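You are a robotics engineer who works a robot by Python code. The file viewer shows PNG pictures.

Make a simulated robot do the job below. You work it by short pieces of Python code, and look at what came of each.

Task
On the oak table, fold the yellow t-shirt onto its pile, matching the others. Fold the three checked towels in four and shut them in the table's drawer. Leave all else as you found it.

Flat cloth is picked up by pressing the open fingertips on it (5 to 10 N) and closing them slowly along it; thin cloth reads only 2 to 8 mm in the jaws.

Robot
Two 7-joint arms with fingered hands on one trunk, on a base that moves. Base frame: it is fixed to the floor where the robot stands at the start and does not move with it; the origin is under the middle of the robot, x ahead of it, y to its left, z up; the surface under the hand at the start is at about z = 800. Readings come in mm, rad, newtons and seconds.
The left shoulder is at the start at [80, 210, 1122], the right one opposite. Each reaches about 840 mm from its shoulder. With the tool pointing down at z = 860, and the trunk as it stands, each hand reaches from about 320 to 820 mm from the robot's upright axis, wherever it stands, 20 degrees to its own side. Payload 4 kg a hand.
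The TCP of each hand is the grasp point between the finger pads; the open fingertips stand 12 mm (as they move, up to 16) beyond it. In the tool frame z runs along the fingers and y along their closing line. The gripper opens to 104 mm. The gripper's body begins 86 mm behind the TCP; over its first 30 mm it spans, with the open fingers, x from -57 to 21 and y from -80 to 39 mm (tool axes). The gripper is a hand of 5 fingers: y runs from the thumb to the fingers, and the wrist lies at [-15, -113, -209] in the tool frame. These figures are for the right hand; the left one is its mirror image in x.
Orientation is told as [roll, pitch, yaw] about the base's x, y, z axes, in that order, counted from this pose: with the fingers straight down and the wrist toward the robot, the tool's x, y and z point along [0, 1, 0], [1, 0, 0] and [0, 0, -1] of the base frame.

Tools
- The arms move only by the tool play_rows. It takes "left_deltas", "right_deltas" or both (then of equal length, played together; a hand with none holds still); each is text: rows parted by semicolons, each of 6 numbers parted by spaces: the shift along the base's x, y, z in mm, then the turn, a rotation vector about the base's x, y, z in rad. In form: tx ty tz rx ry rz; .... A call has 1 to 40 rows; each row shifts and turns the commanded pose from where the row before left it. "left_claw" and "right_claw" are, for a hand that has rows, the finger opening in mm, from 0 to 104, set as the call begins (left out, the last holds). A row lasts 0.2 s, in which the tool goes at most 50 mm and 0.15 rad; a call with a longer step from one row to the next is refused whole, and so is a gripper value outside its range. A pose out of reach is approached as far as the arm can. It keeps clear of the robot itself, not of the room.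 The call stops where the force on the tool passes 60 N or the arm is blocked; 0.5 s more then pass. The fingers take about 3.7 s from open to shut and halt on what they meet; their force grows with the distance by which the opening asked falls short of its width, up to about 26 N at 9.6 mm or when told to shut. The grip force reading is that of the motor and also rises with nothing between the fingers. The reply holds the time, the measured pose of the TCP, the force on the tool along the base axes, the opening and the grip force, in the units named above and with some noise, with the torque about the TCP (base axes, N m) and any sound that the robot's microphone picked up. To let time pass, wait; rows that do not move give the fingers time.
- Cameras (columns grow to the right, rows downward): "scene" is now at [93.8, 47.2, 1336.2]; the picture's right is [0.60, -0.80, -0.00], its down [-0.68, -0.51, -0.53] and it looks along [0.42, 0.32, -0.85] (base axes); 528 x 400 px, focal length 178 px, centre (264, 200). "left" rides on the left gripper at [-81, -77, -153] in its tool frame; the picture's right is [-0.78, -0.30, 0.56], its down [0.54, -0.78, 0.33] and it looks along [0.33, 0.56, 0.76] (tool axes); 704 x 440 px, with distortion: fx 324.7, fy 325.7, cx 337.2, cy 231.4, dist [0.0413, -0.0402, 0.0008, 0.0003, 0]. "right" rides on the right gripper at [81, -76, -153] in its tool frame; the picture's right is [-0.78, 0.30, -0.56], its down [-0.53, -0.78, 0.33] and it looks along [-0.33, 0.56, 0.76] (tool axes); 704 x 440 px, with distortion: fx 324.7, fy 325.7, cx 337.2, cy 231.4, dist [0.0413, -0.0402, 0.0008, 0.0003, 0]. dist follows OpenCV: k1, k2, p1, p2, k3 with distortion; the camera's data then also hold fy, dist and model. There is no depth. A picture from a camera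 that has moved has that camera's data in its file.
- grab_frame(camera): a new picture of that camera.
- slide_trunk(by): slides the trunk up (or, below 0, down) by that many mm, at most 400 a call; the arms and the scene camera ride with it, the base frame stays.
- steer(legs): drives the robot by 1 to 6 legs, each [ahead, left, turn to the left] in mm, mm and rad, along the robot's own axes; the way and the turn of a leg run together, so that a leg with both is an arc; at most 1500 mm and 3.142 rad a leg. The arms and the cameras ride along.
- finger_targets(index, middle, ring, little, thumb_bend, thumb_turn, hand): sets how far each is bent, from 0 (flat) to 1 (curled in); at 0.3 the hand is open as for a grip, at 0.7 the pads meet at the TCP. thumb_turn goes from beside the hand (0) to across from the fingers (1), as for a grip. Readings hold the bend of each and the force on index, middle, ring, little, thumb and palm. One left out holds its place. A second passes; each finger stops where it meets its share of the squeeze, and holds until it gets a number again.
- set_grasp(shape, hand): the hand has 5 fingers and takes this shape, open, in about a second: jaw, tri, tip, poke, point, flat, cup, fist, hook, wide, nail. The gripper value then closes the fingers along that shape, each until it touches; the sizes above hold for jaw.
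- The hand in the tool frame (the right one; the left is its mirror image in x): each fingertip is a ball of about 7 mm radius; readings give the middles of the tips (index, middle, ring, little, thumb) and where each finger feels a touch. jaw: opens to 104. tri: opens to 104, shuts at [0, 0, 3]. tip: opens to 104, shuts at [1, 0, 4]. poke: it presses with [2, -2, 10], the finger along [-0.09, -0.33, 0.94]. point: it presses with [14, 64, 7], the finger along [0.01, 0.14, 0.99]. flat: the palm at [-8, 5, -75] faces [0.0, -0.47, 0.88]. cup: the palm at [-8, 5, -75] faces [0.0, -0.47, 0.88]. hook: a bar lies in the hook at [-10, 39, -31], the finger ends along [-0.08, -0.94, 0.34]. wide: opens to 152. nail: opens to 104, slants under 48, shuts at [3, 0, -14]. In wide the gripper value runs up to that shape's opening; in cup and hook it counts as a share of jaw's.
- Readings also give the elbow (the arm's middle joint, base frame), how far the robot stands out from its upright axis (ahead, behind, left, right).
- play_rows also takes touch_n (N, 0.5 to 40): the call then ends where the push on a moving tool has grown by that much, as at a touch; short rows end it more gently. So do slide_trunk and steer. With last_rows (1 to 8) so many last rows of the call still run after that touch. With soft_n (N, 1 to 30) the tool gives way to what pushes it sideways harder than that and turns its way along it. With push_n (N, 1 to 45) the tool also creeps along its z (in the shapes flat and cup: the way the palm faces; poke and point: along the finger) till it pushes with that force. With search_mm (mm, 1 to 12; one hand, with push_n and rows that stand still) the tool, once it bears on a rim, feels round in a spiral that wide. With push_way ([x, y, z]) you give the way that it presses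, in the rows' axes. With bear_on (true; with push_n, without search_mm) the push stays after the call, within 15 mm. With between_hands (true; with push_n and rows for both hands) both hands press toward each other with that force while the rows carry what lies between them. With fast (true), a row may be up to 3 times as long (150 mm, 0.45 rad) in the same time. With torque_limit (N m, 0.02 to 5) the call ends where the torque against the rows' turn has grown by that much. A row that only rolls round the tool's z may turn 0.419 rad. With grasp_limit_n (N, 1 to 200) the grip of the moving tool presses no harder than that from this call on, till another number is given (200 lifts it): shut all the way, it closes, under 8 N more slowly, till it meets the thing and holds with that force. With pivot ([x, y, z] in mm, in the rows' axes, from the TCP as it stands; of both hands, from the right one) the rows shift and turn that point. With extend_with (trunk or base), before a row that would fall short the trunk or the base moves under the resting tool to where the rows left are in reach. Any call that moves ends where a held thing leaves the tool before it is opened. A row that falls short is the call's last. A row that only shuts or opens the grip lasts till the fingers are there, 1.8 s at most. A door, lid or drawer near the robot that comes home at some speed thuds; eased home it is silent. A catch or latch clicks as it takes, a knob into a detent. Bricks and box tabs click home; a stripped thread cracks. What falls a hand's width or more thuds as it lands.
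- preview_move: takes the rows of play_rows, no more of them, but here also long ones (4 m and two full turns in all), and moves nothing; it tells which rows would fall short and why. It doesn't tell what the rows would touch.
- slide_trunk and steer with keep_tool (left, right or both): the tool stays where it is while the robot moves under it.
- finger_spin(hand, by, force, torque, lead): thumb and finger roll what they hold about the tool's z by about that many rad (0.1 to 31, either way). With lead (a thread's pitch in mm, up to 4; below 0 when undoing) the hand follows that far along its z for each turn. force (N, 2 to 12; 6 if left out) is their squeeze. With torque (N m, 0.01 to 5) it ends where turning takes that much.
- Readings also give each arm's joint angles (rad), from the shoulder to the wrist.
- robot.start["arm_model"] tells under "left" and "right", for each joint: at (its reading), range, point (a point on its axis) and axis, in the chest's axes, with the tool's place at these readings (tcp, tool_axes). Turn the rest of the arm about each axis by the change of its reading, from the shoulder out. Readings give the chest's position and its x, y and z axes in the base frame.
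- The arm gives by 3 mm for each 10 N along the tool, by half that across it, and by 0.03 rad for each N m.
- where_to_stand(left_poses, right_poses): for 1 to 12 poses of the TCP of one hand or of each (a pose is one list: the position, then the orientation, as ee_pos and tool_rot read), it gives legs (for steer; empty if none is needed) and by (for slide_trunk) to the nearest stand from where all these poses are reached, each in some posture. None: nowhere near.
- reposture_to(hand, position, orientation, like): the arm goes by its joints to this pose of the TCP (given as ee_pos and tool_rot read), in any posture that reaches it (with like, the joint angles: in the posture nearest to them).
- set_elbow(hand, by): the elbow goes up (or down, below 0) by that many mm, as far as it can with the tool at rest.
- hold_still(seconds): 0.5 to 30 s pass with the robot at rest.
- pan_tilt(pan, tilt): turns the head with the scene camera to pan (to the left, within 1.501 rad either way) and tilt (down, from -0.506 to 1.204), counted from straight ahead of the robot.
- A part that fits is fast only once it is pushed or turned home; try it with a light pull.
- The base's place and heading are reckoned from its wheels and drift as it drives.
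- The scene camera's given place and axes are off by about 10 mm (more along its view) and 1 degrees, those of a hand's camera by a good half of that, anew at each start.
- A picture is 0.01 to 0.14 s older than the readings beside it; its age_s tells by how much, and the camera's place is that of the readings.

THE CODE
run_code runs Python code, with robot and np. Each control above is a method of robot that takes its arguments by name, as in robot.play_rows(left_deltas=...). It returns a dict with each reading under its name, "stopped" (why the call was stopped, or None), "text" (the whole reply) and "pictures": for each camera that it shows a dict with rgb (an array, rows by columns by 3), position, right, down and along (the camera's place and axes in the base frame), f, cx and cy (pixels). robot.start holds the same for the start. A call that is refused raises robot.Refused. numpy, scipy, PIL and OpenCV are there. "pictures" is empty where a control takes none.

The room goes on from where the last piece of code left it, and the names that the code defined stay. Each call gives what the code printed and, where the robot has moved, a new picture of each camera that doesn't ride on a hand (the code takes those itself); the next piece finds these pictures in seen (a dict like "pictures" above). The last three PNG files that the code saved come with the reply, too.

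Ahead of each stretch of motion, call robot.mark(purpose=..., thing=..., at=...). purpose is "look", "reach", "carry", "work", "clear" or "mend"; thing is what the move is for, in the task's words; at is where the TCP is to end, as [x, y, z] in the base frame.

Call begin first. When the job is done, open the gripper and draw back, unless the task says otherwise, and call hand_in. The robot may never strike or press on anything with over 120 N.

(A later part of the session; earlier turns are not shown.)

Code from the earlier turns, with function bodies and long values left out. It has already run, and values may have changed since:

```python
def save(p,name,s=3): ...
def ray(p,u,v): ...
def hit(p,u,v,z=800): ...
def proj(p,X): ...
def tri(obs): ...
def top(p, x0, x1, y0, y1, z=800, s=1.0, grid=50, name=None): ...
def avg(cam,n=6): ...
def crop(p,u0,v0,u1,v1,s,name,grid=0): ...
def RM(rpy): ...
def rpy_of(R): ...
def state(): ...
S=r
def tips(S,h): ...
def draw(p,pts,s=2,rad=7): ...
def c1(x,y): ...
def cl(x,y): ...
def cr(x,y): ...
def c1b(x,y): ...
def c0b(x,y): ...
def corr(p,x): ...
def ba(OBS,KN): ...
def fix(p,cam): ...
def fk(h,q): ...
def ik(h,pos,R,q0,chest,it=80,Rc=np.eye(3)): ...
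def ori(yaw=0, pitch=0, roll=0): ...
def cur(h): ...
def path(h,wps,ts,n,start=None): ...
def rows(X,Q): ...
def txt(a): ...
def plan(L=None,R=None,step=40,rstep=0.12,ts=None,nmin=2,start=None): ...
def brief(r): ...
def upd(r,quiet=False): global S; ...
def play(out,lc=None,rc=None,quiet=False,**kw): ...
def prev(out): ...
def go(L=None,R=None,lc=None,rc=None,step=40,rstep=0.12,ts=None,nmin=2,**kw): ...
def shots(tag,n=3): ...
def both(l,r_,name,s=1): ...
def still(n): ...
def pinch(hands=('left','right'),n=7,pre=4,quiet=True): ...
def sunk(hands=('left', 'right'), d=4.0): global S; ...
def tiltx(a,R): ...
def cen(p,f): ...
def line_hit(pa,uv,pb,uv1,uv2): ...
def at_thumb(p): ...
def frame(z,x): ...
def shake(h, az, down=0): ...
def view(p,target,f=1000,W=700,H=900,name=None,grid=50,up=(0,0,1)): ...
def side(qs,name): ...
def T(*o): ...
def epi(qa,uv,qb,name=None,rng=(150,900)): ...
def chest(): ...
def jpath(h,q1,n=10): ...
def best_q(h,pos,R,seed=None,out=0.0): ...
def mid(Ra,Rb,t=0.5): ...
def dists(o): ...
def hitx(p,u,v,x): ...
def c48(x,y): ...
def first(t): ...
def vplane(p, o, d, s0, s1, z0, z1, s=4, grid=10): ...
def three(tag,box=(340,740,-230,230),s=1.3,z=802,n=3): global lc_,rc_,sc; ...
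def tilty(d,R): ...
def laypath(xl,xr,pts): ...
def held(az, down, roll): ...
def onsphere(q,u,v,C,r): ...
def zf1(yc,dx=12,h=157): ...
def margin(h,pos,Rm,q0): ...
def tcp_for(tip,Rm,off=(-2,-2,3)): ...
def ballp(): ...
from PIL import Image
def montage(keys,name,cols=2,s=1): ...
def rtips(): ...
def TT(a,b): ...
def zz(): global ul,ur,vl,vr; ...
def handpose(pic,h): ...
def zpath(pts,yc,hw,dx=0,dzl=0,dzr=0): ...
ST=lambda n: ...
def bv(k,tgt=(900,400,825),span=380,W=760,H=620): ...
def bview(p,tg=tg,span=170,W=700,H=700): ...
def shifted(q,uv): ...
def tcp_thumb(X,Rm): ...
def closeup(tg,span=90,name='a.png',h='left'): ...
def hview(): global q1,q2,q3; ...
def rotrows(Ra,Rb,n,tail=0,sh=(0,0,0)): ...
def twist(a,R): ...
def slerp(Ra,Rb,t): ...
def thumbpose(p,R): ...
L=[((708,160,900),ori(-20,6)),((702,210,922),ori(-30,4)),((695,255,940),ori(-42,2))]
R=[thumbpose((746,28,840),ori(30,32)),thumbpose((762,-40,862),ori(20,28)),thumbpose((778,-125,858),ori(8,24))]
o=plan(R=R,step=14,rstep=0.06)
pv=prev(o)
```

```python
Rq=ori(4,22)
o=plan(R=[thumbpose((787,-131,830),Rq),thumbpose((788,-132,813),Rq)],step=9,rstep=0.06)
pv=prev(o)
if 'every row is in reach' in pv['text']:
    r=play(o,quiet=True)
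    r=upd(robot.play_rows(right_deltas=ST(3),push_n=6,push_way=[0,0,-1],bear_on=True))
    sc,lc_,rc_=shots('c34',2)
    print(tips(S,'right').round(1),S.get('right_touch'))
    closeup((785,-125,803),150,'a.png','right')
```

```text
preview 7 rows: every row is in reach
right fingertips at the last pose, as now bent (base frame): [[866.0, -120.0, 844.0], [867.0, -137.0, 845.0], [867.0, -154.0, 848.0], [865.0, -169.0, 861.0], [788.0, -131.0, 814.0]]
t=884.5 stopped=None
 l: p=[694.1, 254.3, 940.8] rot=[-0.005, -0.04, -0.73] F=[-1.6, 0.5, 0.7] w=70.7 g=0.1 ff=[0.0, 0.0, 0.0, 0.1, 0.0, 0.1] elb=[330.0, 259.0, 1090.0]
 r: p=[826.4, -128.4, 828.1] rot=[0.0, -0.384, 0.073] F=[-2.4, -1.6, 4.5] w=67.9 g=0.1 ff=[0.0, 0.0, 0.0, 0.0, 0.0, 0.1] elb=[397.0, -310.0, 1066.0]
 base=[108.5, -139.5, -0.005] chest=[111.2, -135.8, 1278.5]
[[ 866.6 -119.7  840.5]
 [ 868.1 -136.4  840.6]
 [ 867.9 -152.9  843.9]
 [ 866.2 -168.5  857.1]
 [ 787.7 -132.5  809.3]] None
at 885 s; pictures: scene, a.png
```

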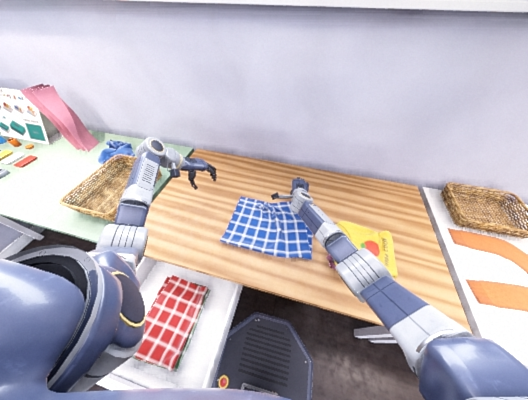

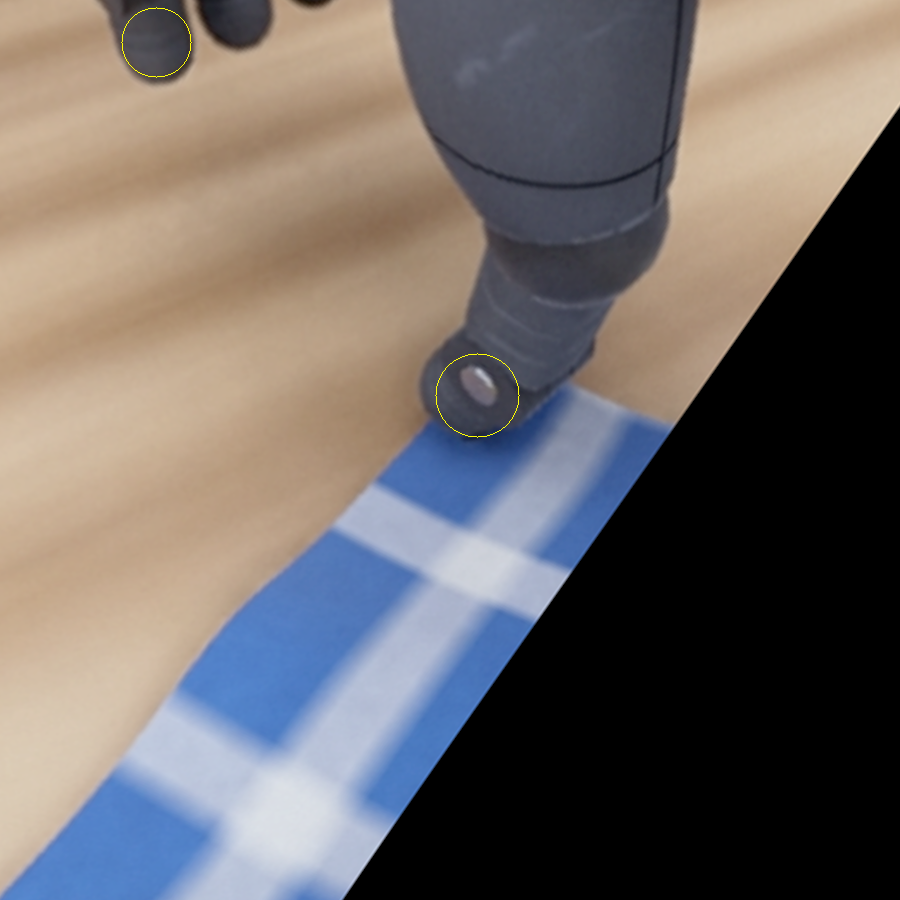

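```python
pts=np.array([(0,0),(-4,-28),(-12,-56),(-22,-80)],float)
tt=np.linspace(0,3,15); xy=np.stack([np.interp(tt,np.arange(4),pts[:,k]) for k in (0,1)],1)
rw=np.array([np.r_[d,0,0,0,0] for d in np.diff(xy,axis=0)])
r=upd(robot.play_rows(right_deltas=txt(rw),push_n=6,push_way=[0,0,-1],bear_on=True))
sc,lc_,rc_=shots('c35',3)
ims=[top(p,460,850,-290,190,803,1.25,50) for p in (sc,lc_,rc_)]
Image.fromarray(np.hstack(ims)).save('top.png')
qb=bview(lc_,(700,-30,810),420,1100,800); Image.fromarray(qb['shown']).save('a.png')
closeup((765,-200,803),170,'b.png','right')
print(tips(S,'right').round(0))
```

```text
t=887.7 stopped=None
 l: p=[694.3, 254.4, 940.8] rot=[-0.005, -0.04, -0.73] F=[-1.6, 0.5, 0.8] w=70.7 g=0.0 ff=[0.0, 0.1, 0.0, 0.0, 0.0, 0.1] elb=[330.0, 259.0, 1090.0]
 r: p=[805.6, -207.1, 828.7] rot=[0.005, -0.384, 0.072] F=[-1.3, 2.6, 4.8] w=71.3 g=0.0 ff=[0.0, 0.0, 0.1, 0.1, 0.0, 0.0] elb=[356.0, -369.0, 1030.0]
 base=[108.5, -139.5, -0.005] chest=[111.0, -135.8, 1278.4]
[[ 846. -198.  841.]
 [ 846. -215.  840.]
 [ 847. -232.  844.]
 [ 845. -247.  857.]
 [ 767. -210.  810.]]
at 888 s; pictures: scene, top.png, a.png, b.png
```

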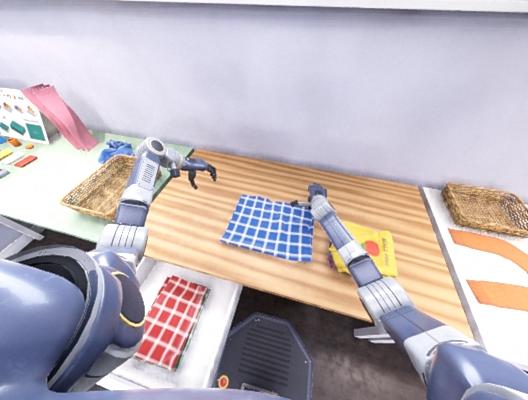

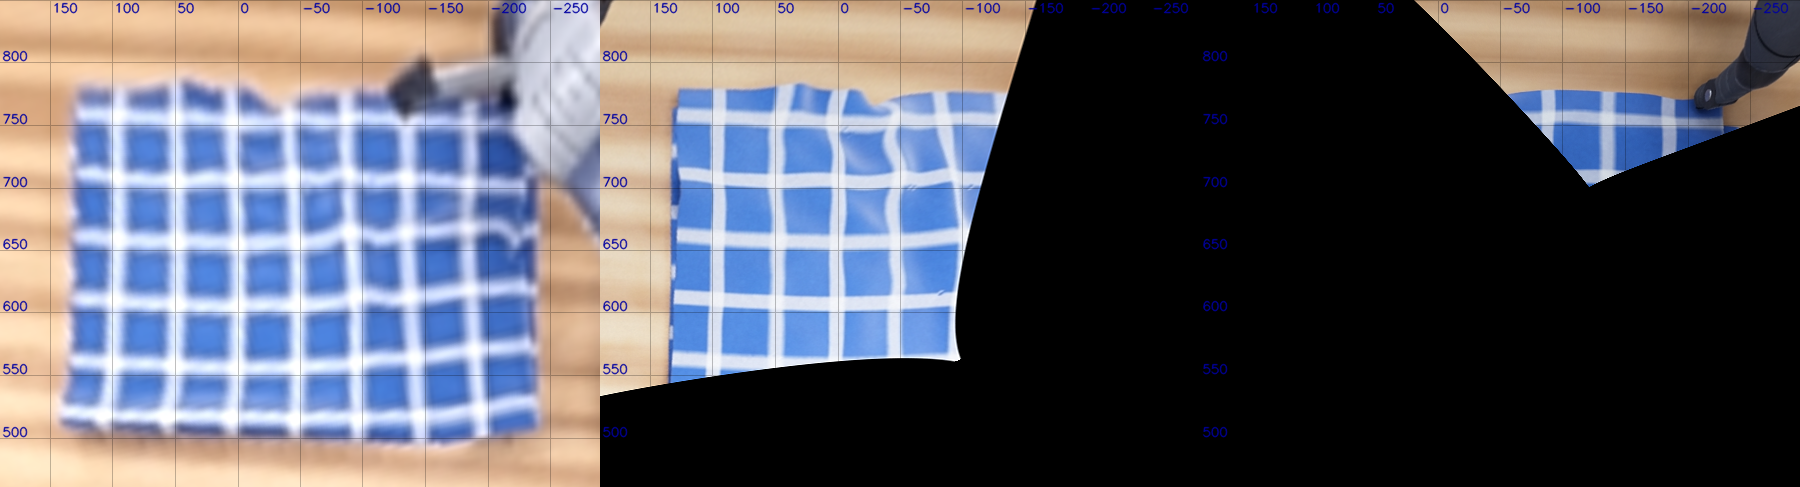

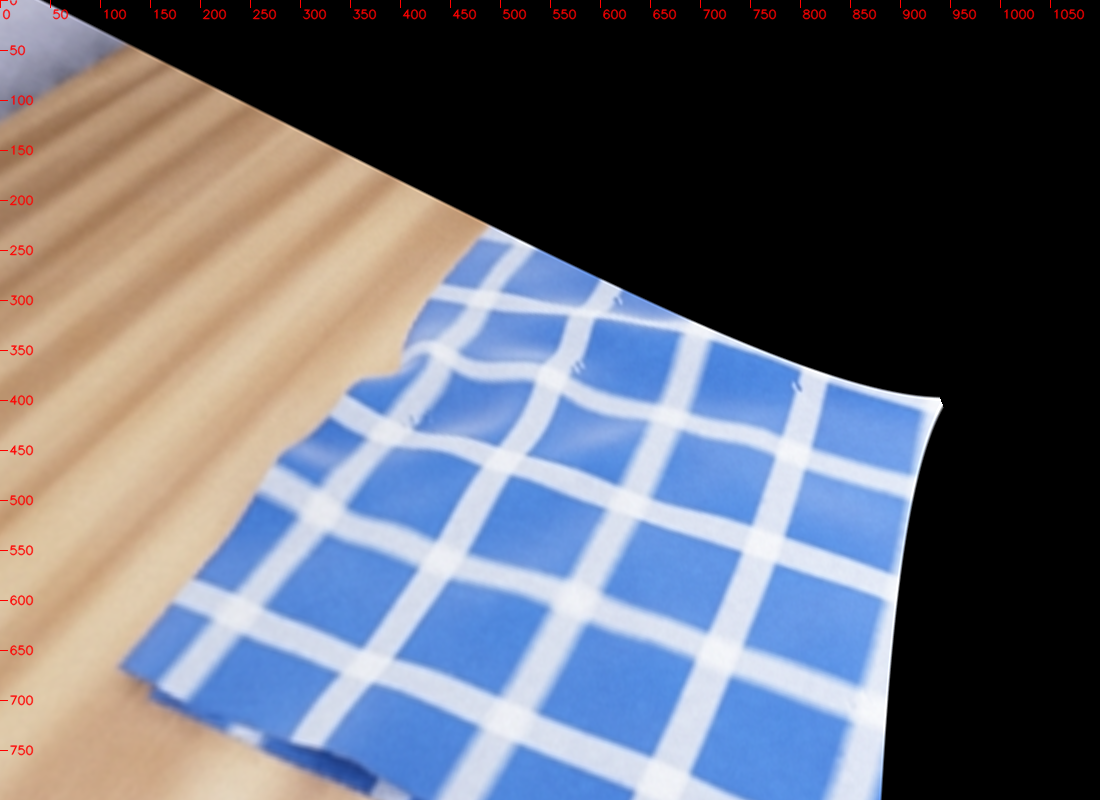

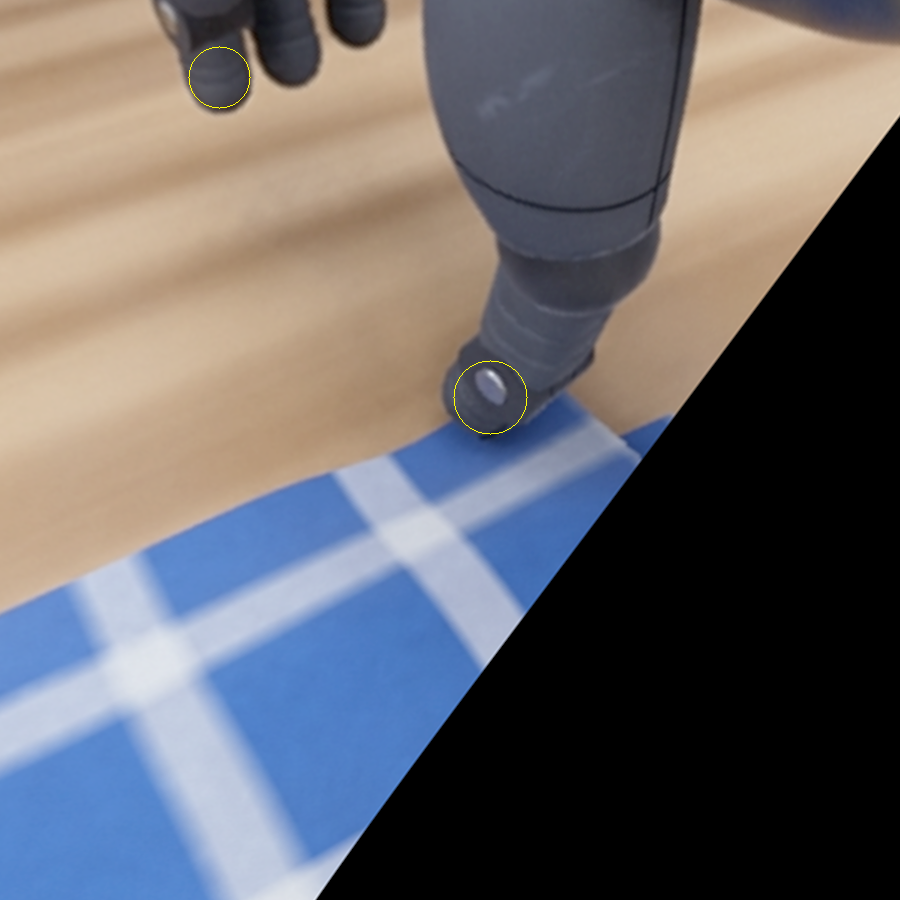

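```python
rw=np.array([[0.3,-4,0,0,0,0]]*4)
r=upd(robot.play_rows(right_deltas=txt(rw),push_n=6,push_way=[0,0,-1],bear_on=True))
sc,lc_,rc_=shots('c36',3)
ims=[top(p,460,850,-290,190,803,1.25,50) for p in (sc,lc_,rc_)]
Image.fromarray(np.hstack(ims)).save('top.png')
qb=bview(lc_,(700,-30,810),420,1100,800); Image.fromarray(qb['shown']).save('a.png')
print(tips(S,'right').round(0))
```

```text
t=889.2 stopped=None
 l: p=[693.9, 254.5, 940.9] rot=[-0.005, -0.04, -0.73] F=[-1.6, 0.4, 0.8] w=70.7 g=0.1 ff=[0.0, 0.0, 0.0, 0.0, 0.0, 0.0] elb=[330.0, 259.0, 1090.0]
 r: p=[805.7, -221.9, 828.3] rot=[0.007, -0.382, 0.07] F=[-1.5, 5.8, 8.0] w=69.9 g=0.0 ff=[0.1, 0.0, 0.0, 0.0, 0.0, 0.0] elb=[353.0, -377.0, 1029.0]
 base=[108.5, -139.5, -0.005] chest=[110.4, -135.6, 1278.5]
[[ 846. -213.  841.]
 [ 846. -230.  840.]
 [ 847. -247.  844.]
 [ 846. -262.  857.]
 [ 766. -224.  809.]]
at 889 s; pictures: scene, top.png, a.png
```

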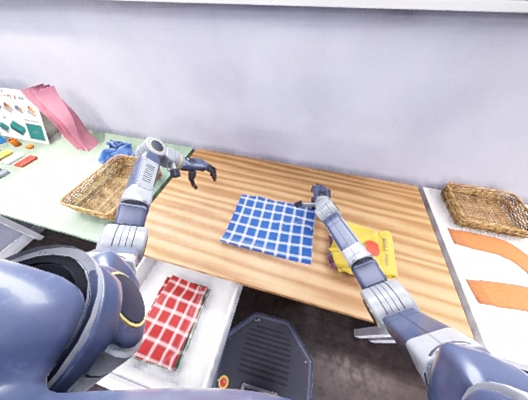

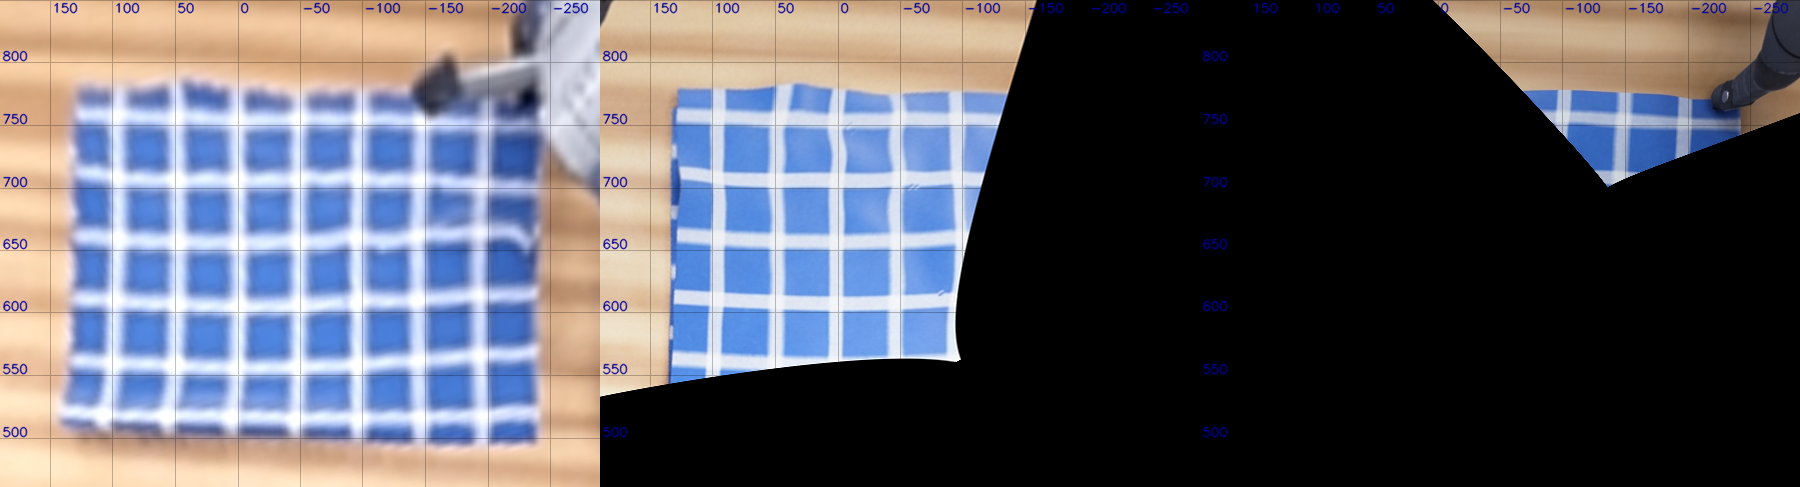

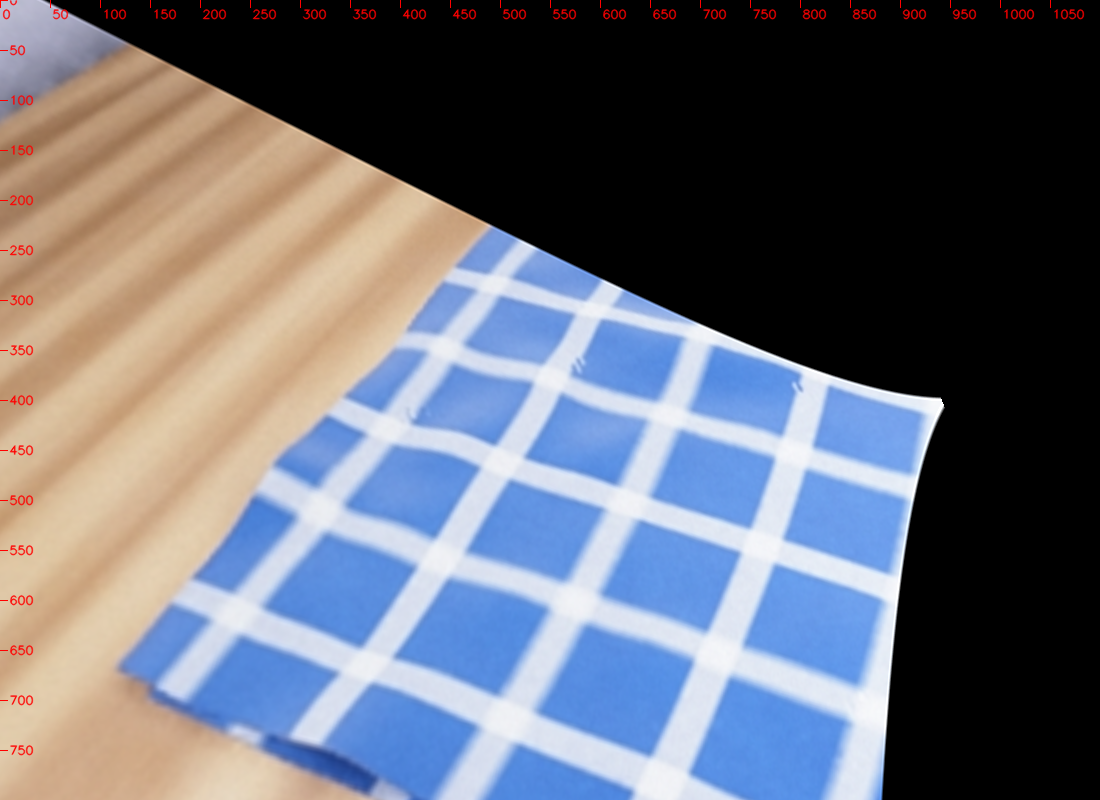

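```python
robot.mark(purpose='reach',thing='blue checked towel',at=[528,-51,860])
sunk(('right',),1.5)
p,Rc=cur('right')
o=plan(R=[(p+[-2,0,22],Rc),((720,-205,905),ori(22,14))],L=[((690,240,940),ori(-46,2)),((672,195,935),ori(-58,0))],step=20,rstep=0.08)
pv=prev(o)
if 'every row is in reach' in pv['text']:
    r=play(o,rc=60,quiet=True)
    r=upd(robot.steer(legs=[[56,-5,0]]))
    sc,lc_,rc_=shots('c37',3)
    ims=[top(p,460,850,-290,190,803,1.25,50) for p in (sc,lc_,rc_)]
    Image.fromarray(np.hstack(ims)).save('top.png')
```

```text
preview 9 rows: every row is in reach
left fingertips at the last pose, as now bent (base frame): [[689.0, 157.0, 931.0], [705.0, 165.0, 931.0], [719.0, 173.0, 935.0], [730.0, 182.0, 947.0], [650.0, 231.0, 932.0]]
right fingertips at the last pose, as now bent (base frame): [[756.0, -187.0, 907.0], [762.0, -202.0, 907.0], [768.0, -218.0, 911.0], [772.0, -233.0, 924.0], [680.0, -223.0, 887.0]]
t=893.6 stopped=None
 l: p=[728.5, 190.0, 934.7] rot=[0.004, 0.004, -1.016] F=[-1.8, -0.3, 0.9] w=70.7 g=0.1 ff=[0.0, 0.0, 0.0, 0.1, 0.0, 0.1] elb=[388.0, 243.0, 1080.9]
 r: p=[776.0, -212.1, 900.4] rot=[-0.009, -0.246, 0.384] F=[0.2, 0.5, -2.2] w=60.1 g=0.0 ff=[0.0, 0.0, 0.1, 0.1, 0.1, 0.1] elb=[373.0, -434.0, 1020.0]
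 base=[159.9, -140.7, -0.002] chest=[168.3, -141.0, 1278.6]
at 894 s; pictures: scene, top.png
```

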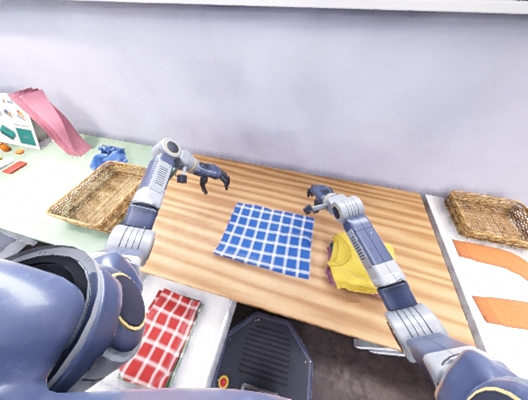

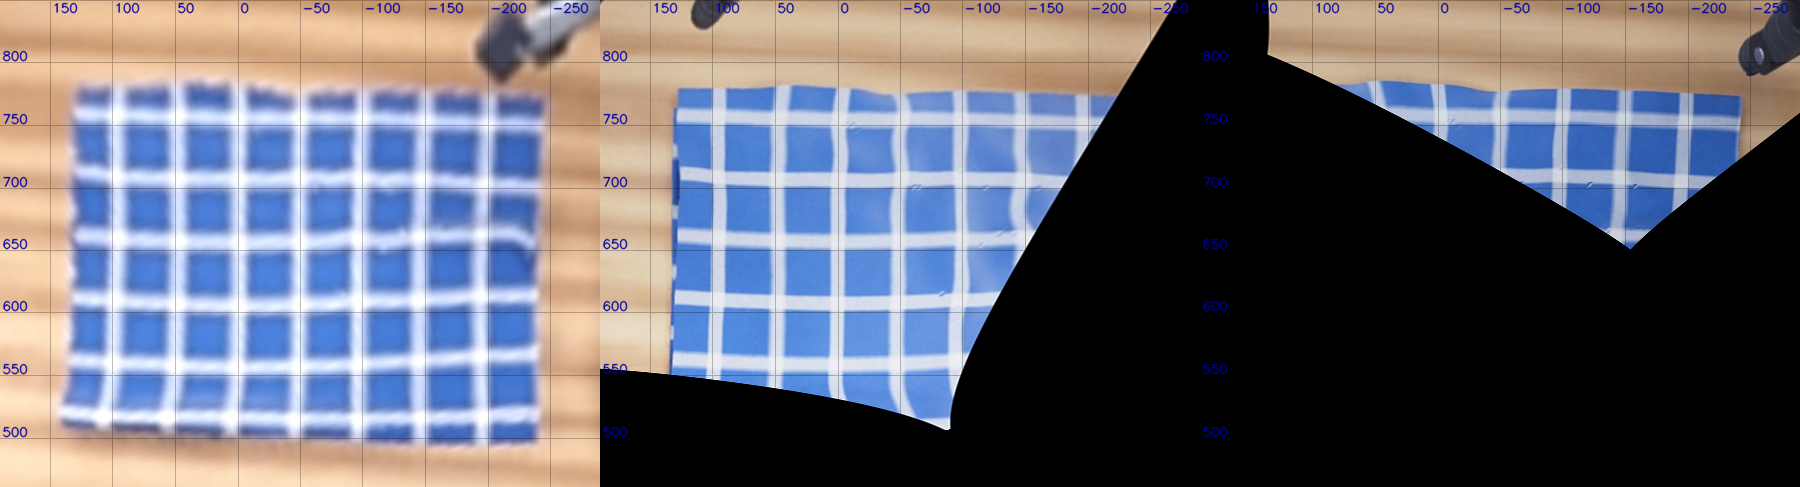

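```python
RL_,RR_=ori(-90,0),ori(90,0)
L=[((728,90,915),ori(-76,0)),((725,-30,885),RL_)]
R=[((630,-125,890),ori(62,6)),((528,-40,826),RR_)]
o=plan(L=L,R=R,step=20,rstep=0.08)
pv=prev(o)
if 'every row is in reach' in pv['text']:
    r=play(o,lc=70,rc=60)
    three('c38',(440,830,-290,190),1.2)
    print(tips(S,'right').round(0))
```

```text
preview 19 rows: every row is in reach
left fingertips at the last pose, as now bent (base frame): [[719.0, -71.0, 881.0], [737.0, -72.0, 881.0], [753.0, -73.0, 885.0], [767.0, -70.0, 897.0], [725.0, 13.0, 882.0]]
right fingertips at the last pose, as now bent (base frame): [[522.0, -3.0, 823.0], [539.0, -3.0, 823.0], [556.0, -2.0, 827.0], [571.0, 0.0, 839.0], [527.0, -78.0, 823.0]]
t=898.3 stopped=None
 l: p=[724.4, -29.8, 885.3] rot=[-0.002, -0.003, -1.567] F=[-1.2, 0.9, -0.3] w=70.7 g=0.1 ff=[0.0, 0.0, 0.0, 0.1, 0.0, 0.0] elb=[447.0, 164.0, 1079.0]
 r: p=[527.4, -39.7, 826.8] rot=[0.004, -0.005, 1.571] F=[0.7, 0.9, -0.1] w=60.1 g=0.1 ff=[0.1, 0.0, 0.0, 0.0, 0.0, 0.0] elb=[389.0, -415.0, 1024.0]
 base=[159.7, -140.7, -0.002] chest=[167.2, -141.3, 1278.9]
[[521.  -3. 823.]
 [539.  -3. 822.]
 [555.  -1. 827.]
 [571.  -0. 839.]
 [527. -78. 823.]]
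at 898 s; pictures: scene, top.png, both.png
```

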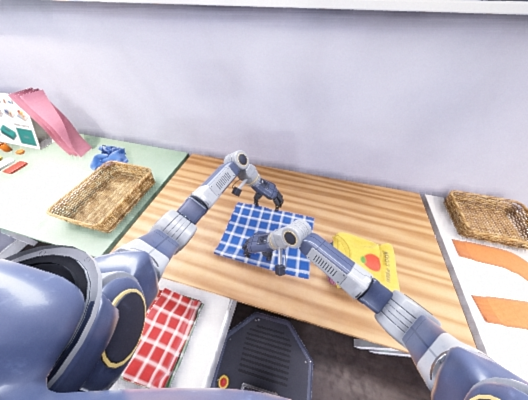

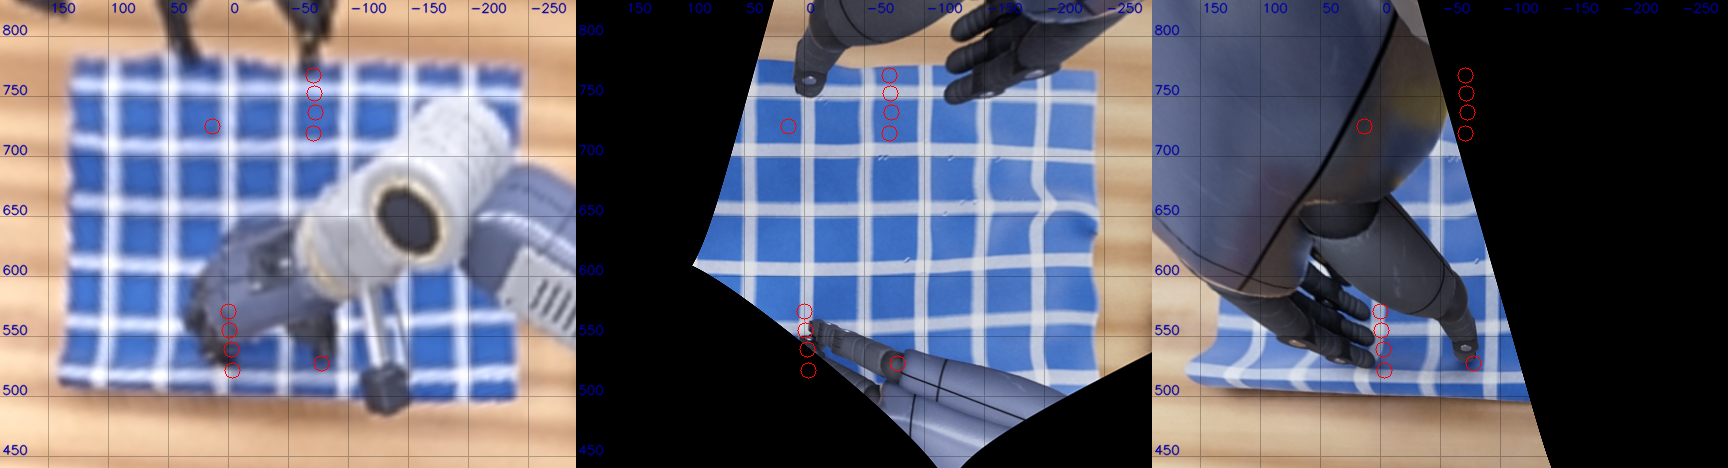

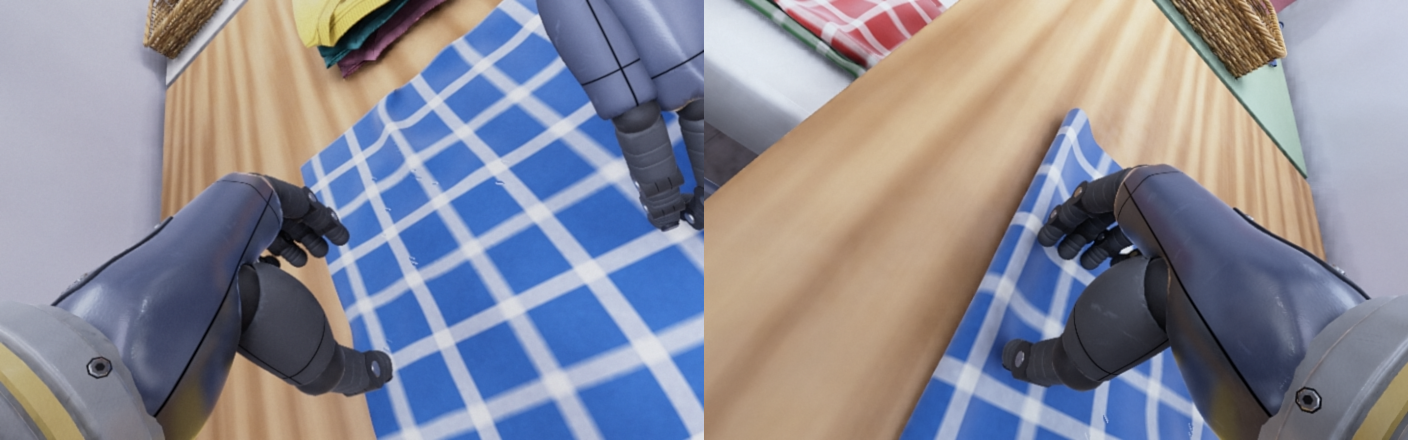

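```python
robot.mark(purpose='work',thing='blue checked towel',at=[527,-40,862])
o=plan(R=[((527,-41,816),RR_)],step=5)
r=play(o,quiet=True)
r=upd(robot.play_rows(right_deltas=ST(4),push_n=9,bear_on=True),True)
print(S['right_ee_pos'],S['right_ft_force'],tips(S,'right').round(1))
r=upd(robot.play_rows(right_deltas=ST(2),right_claw=0,push_n=9))
for i in range(3):
    if S['right_grasp_force']>20 and S['right_grip_width']<9: break
    r=upd(robot.play_rows(right_deltas=ST(4),push_n=9),True); print(S['right_grip_width'],S['right_grasp_force'])
three('c39',(440,830,-290,190),1.2)
closeup((527,-41,812),200,'a.png','right')
```

```text
[527.6, -40.5, 812.3] [-1.6, 1.3, 10.6] [[521.1  -4.2 808.7]
 [538.8  -3.7 807.7]
 [555.   -2.2 812.9]
 [570.8  -1.  824.5]
 [527.8 -79.7 808.8]]
t=904.3 stopped=None
 l: p=[724.7, -29.7, 885.3] rot=[-0.002, -0.002, -1.567] F=[-0.8, 0.9, -0.4] w=70.7 g=0.1 ff=[0.0, 0.0, 0.1, 0.0, 0.0, 0.1] elb=[447.0, 163.0, 1079.0]
 r: p=[527.7, -40.7, 812.3] rot=[-0.007, -0.002, 1.571] F=[1.1, 1.1, 8.8] w=0.0 g=26.0 ff=[0.0, 0.0, 0.0, 0.0, 0.0, 0.0] elb=[385.0, -413.0, 1021.0]
 base=[159.7, -140.7, -0.002] chest=[166.5, -141.7, 1279.0]
at 904 s; pictures: scene, top.png, both.png, a.png
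```

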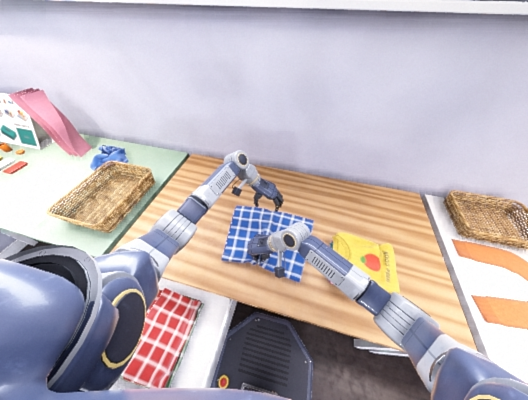

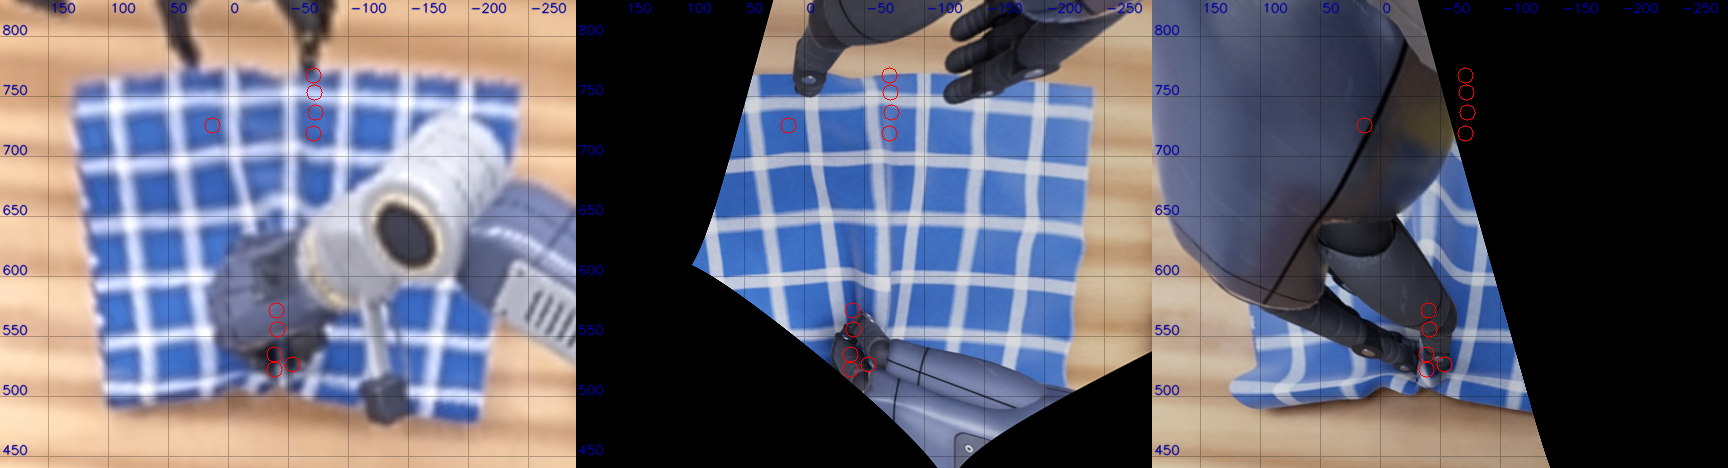

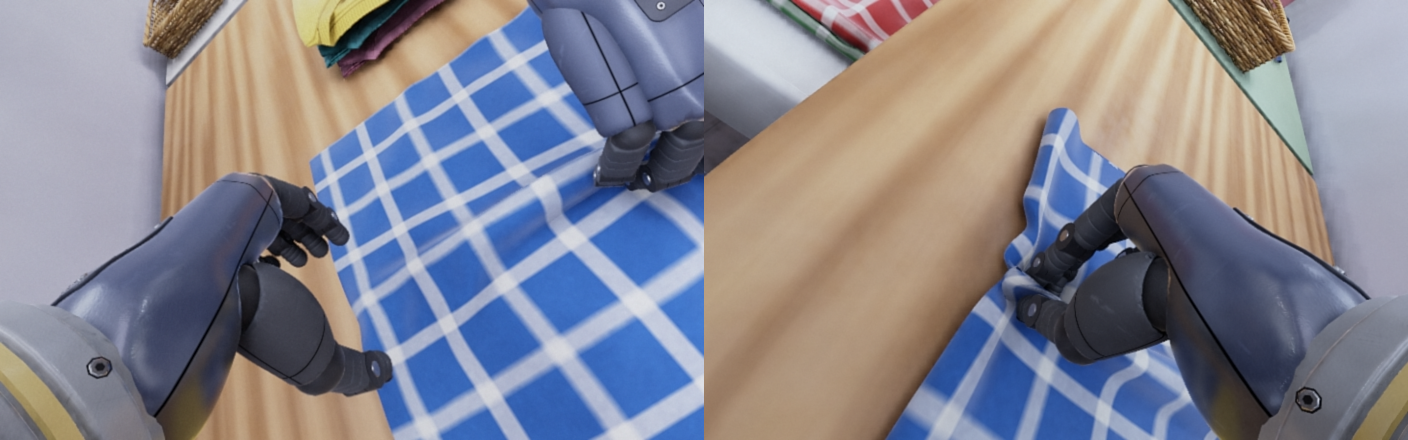

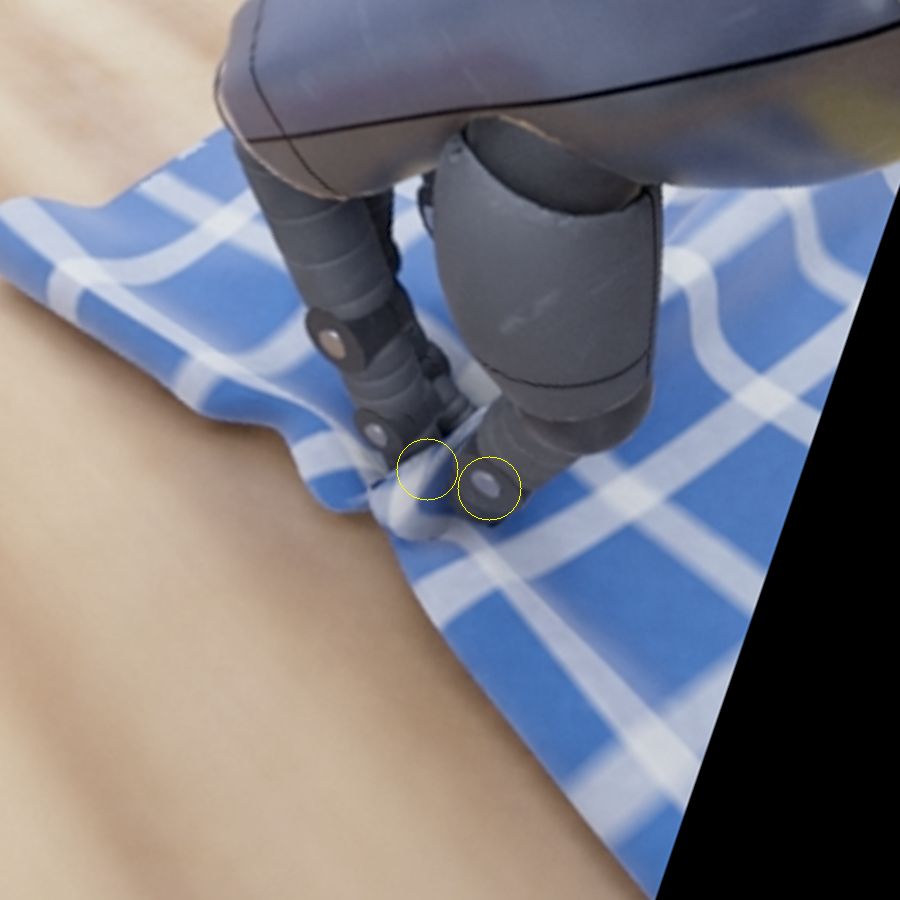

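```python
sunk(('right',),2.5)
o=plan(R=[((527.5,-41,860),RR_)],L=[((716,-44,862),RL_)],step=7)
pv=prev(o)
if 'every row is in reach' in pv['text']:
    r=play(o)
    three('c40',(440,830,-290,190),1.2)
    qb=bview(lc_,(720,-45,812),230,1000,800); Image.fromarray(qb['shown']).save('a.png')
    print(tips(S,'left').round(0))
```

```text
preview 8 rows: every row is in reach
left fingertips at the last pose, as now bent (base frame): [[710.0, -85.0, 858.0], [728.0, -86.0, 858.0], [744.0, -87.0, 862.0], [758.0, -85.0, 874.0], [716.0, -1.0, 859.0]]
right fingertips at the last pose, as now bent (base frame): [[521.0, -39.0, 854.0], [534.0, -39.0, 854.0], [555.0, -41.0, 857.0], [570.0, -40.0, 870.0], [525.0, -54.0, 857.0]]
t=906.5 stopped=None
 l: p=[716.5, -43.4, 861.9] rot=[0.005, 0.0, -1.576] F=[-0.3, 1.1, 1.0] w=70.7 g=0.1 ff=[0.0, 0.0, 0.0, 0.0, 0.0, 0.0] elb=[440.0, 156.0, 1069.0]
 r: p=[527.1, -41.6, 858.6] rot=[0.004, 0.005, 1.571] F=[-0.7, 1.2, -0.8] w=0.0 g=25.3 ff=[0.1, 0.0, 0.1, 0.1, 0.0, 0.0] elb=[397.0, -416.0, 1029.0]
 base=[159.7, -140.7, -0.002] chest=[167.2, -141.3, 1278.9]
[[711. -85. 857.]
 [728. -86. 857.]
 [744. -86. 862.]
 [759. -85. 874.]
 [717.  -1. 859.]]
at 907 s; pictures: scene, top.png, both.png, a.png
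```

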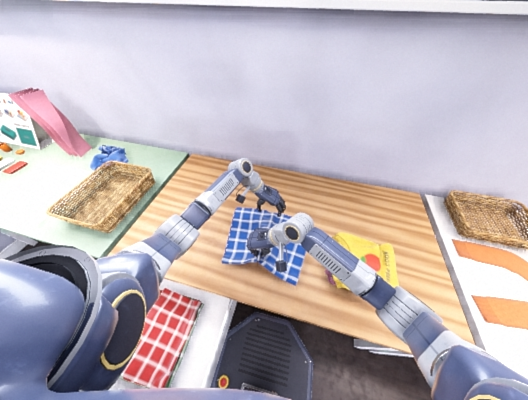

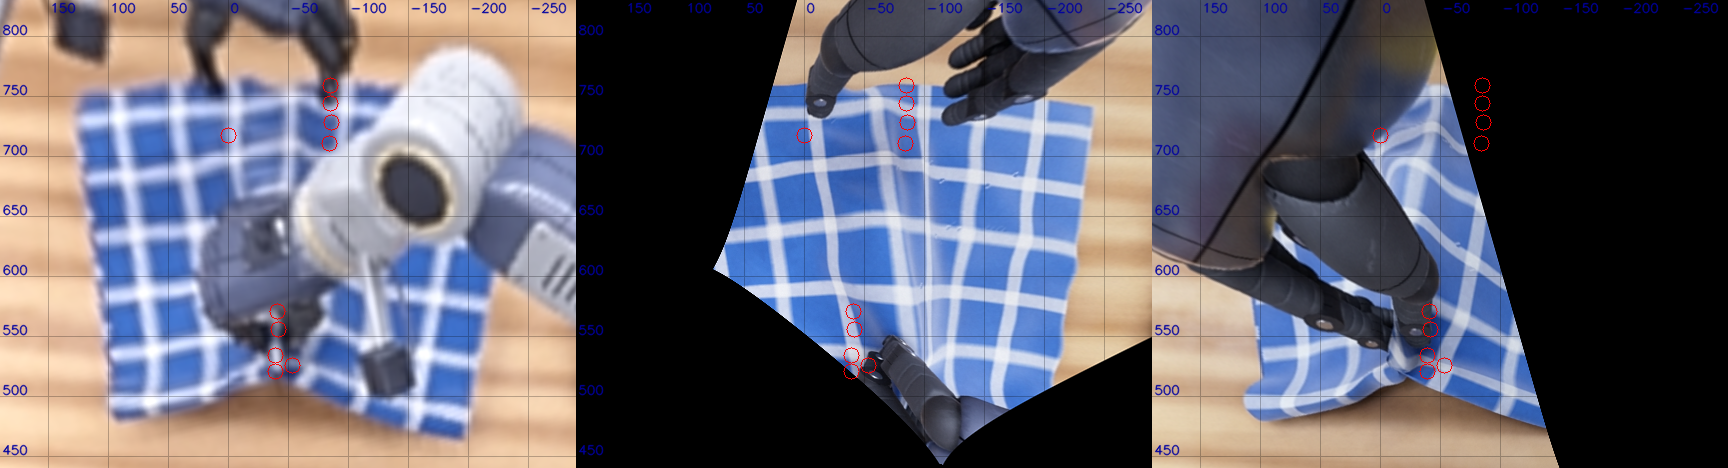

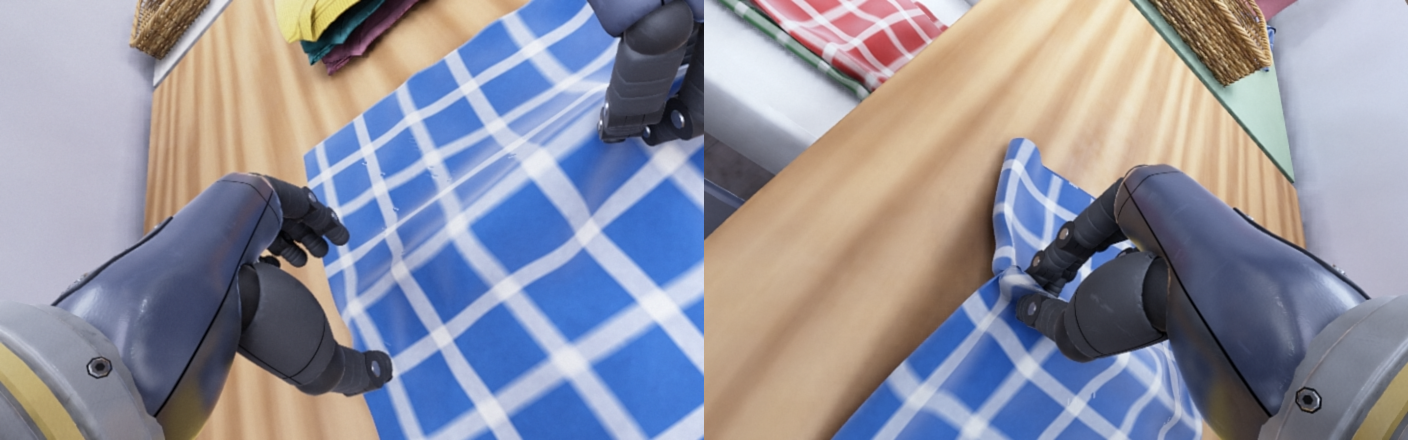

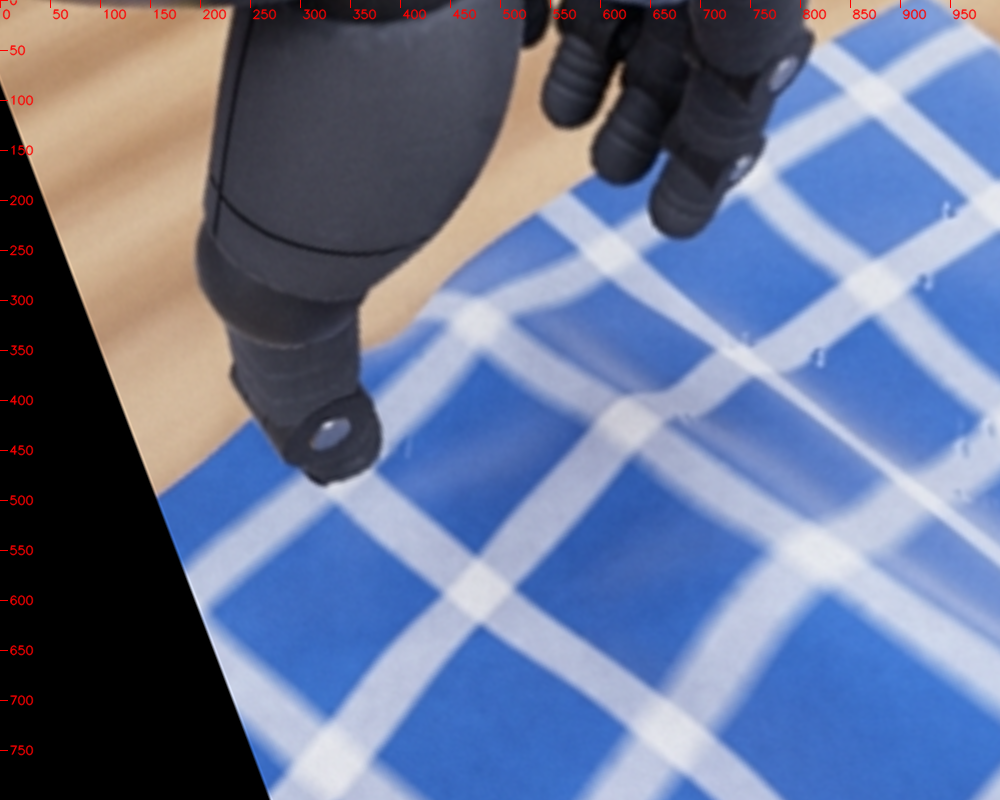

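```python
o=plan(L=[((708,-48,835),RL_),((707,-48,816),RL_)],step=7)
pv=prev(o)
if 'every row is in reach' in pv['text']:
    r=play(o,quiet=True)
    r=upd(robot.play_rows(left_deltas=ST(4),push_n=9,bear_on=True))
    print(tips(S,'left').round(1))
    sc,lc_,rc_=shots('c41',2)
    closeup((707,-48,808),200,'a.png','left')
```

```text
preview 8 rows: every row is in reach
left fingertips at the last pose, as now bent (base frame): [[701.0, -89.0, 812.0], [719.0, -90.0, 812.0], [735.0, -91.0, 816.0], [749.0, -89.0, 828.0], [707.0, -5.0, 813.0]]
t=909.6 stopped=None
 l: p=[707.5, -48.5, 812.5] rot=[0.007, -0.009, -1.566] F=[-1.4, 1.0, 6.8] w=70.6 g=0.1 ff=[0.0, 0.0, 0.0, 0.1, 0.1, 0.0] elb=[430.0, 145.0, 1056.0]
 r: p=[526.6, -41.7, 858.4] rot=[0.004, 0.005, 1.571] F=[-0.5, 1.1, -0.8] w=0.0 g=25.9 ff=[0.0, 0.0, 0.1, 0.0, 0.0, 0.0] elb=[397.0, -416.0, 1029.0]
 base=[159.7, -140.7, -0.002] chest=[166.0, -141.3, 1279.1]
[[702.  -89.9 808.4]
 [718.6 -90.7 809.2]
 [735.5 -90.6 812.9]
 [750.2 -89.6 825.3]
 [707.9  -5.6 808.7]]
at 910 s; pictures: scene, a.png
```

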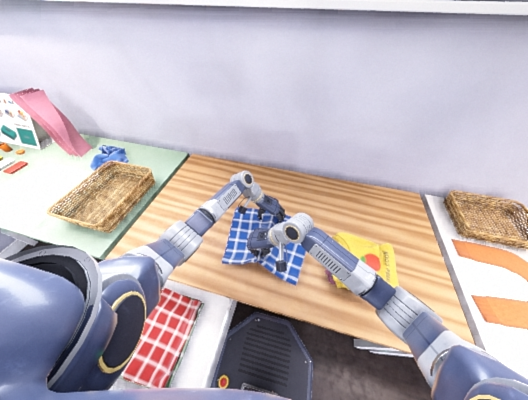

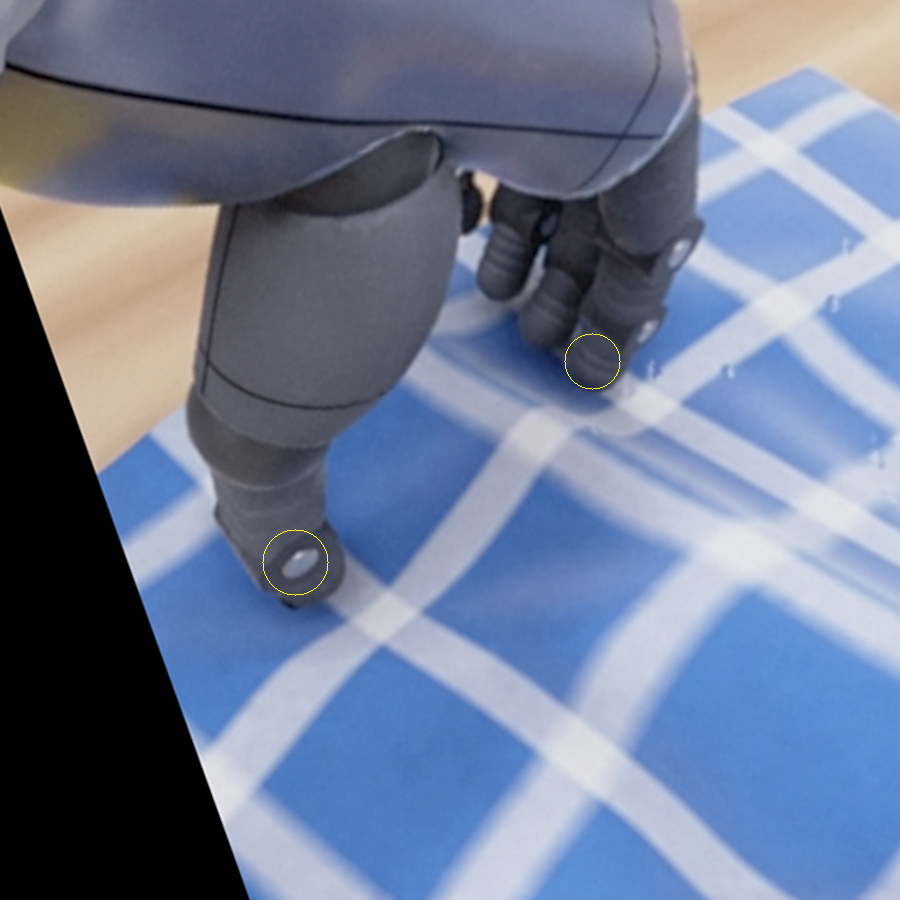

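```python
rw=np.array([[0,2.5,0,0,0,0]]*12+[[0]*6]*3,float)
r=upd(robot.play_rows(left_deltas=txt(rw),left_claw=0,push_n=9))
for i in range(3):
    if S['left_grasp_force']>20 and S['left_grip_width']<9: break
    r=upd(robot.play_rows(left_deltas=ST(4),push_n=9),True); print(S['left_grip_width'],S['left_grasp_force'])
three('c42',(440,830,-290,190),1.2)
closeup(cur('left')[0],200,'a.png','left')
```

```text
t=913.2 stopped=None
 l: p=[707.9, -19.1, 813.3] rot=[0.003, -0.005, -1.566] F=[-1.6, 1.7, 11.3] w=12.7 g=8.0 ff=[0.1, 0.0, 0.0, 0.0, 0.0, 0.1] elb=[428.0, 155.0, 1058.0]
 r: p=[526.7, -42.0, 858.5] rot=[0.004, 0.005, 1.571] F=[-0.6, 1.3, -0.6] w=0.0 g=26.0 ff=[0.1, 0.1, 0.1, 0.0, 0.1, 0.0] elb=[397.0, -416.0, 1029.0]
 base=[159.7, -140.7, -0.002] chest=[165.6, -141.8, 1279.0]
10.4 26.2
10.4 26.0
10.4 25.6
at 916 s; pictures: scene, top.png, both.png, a.png
```

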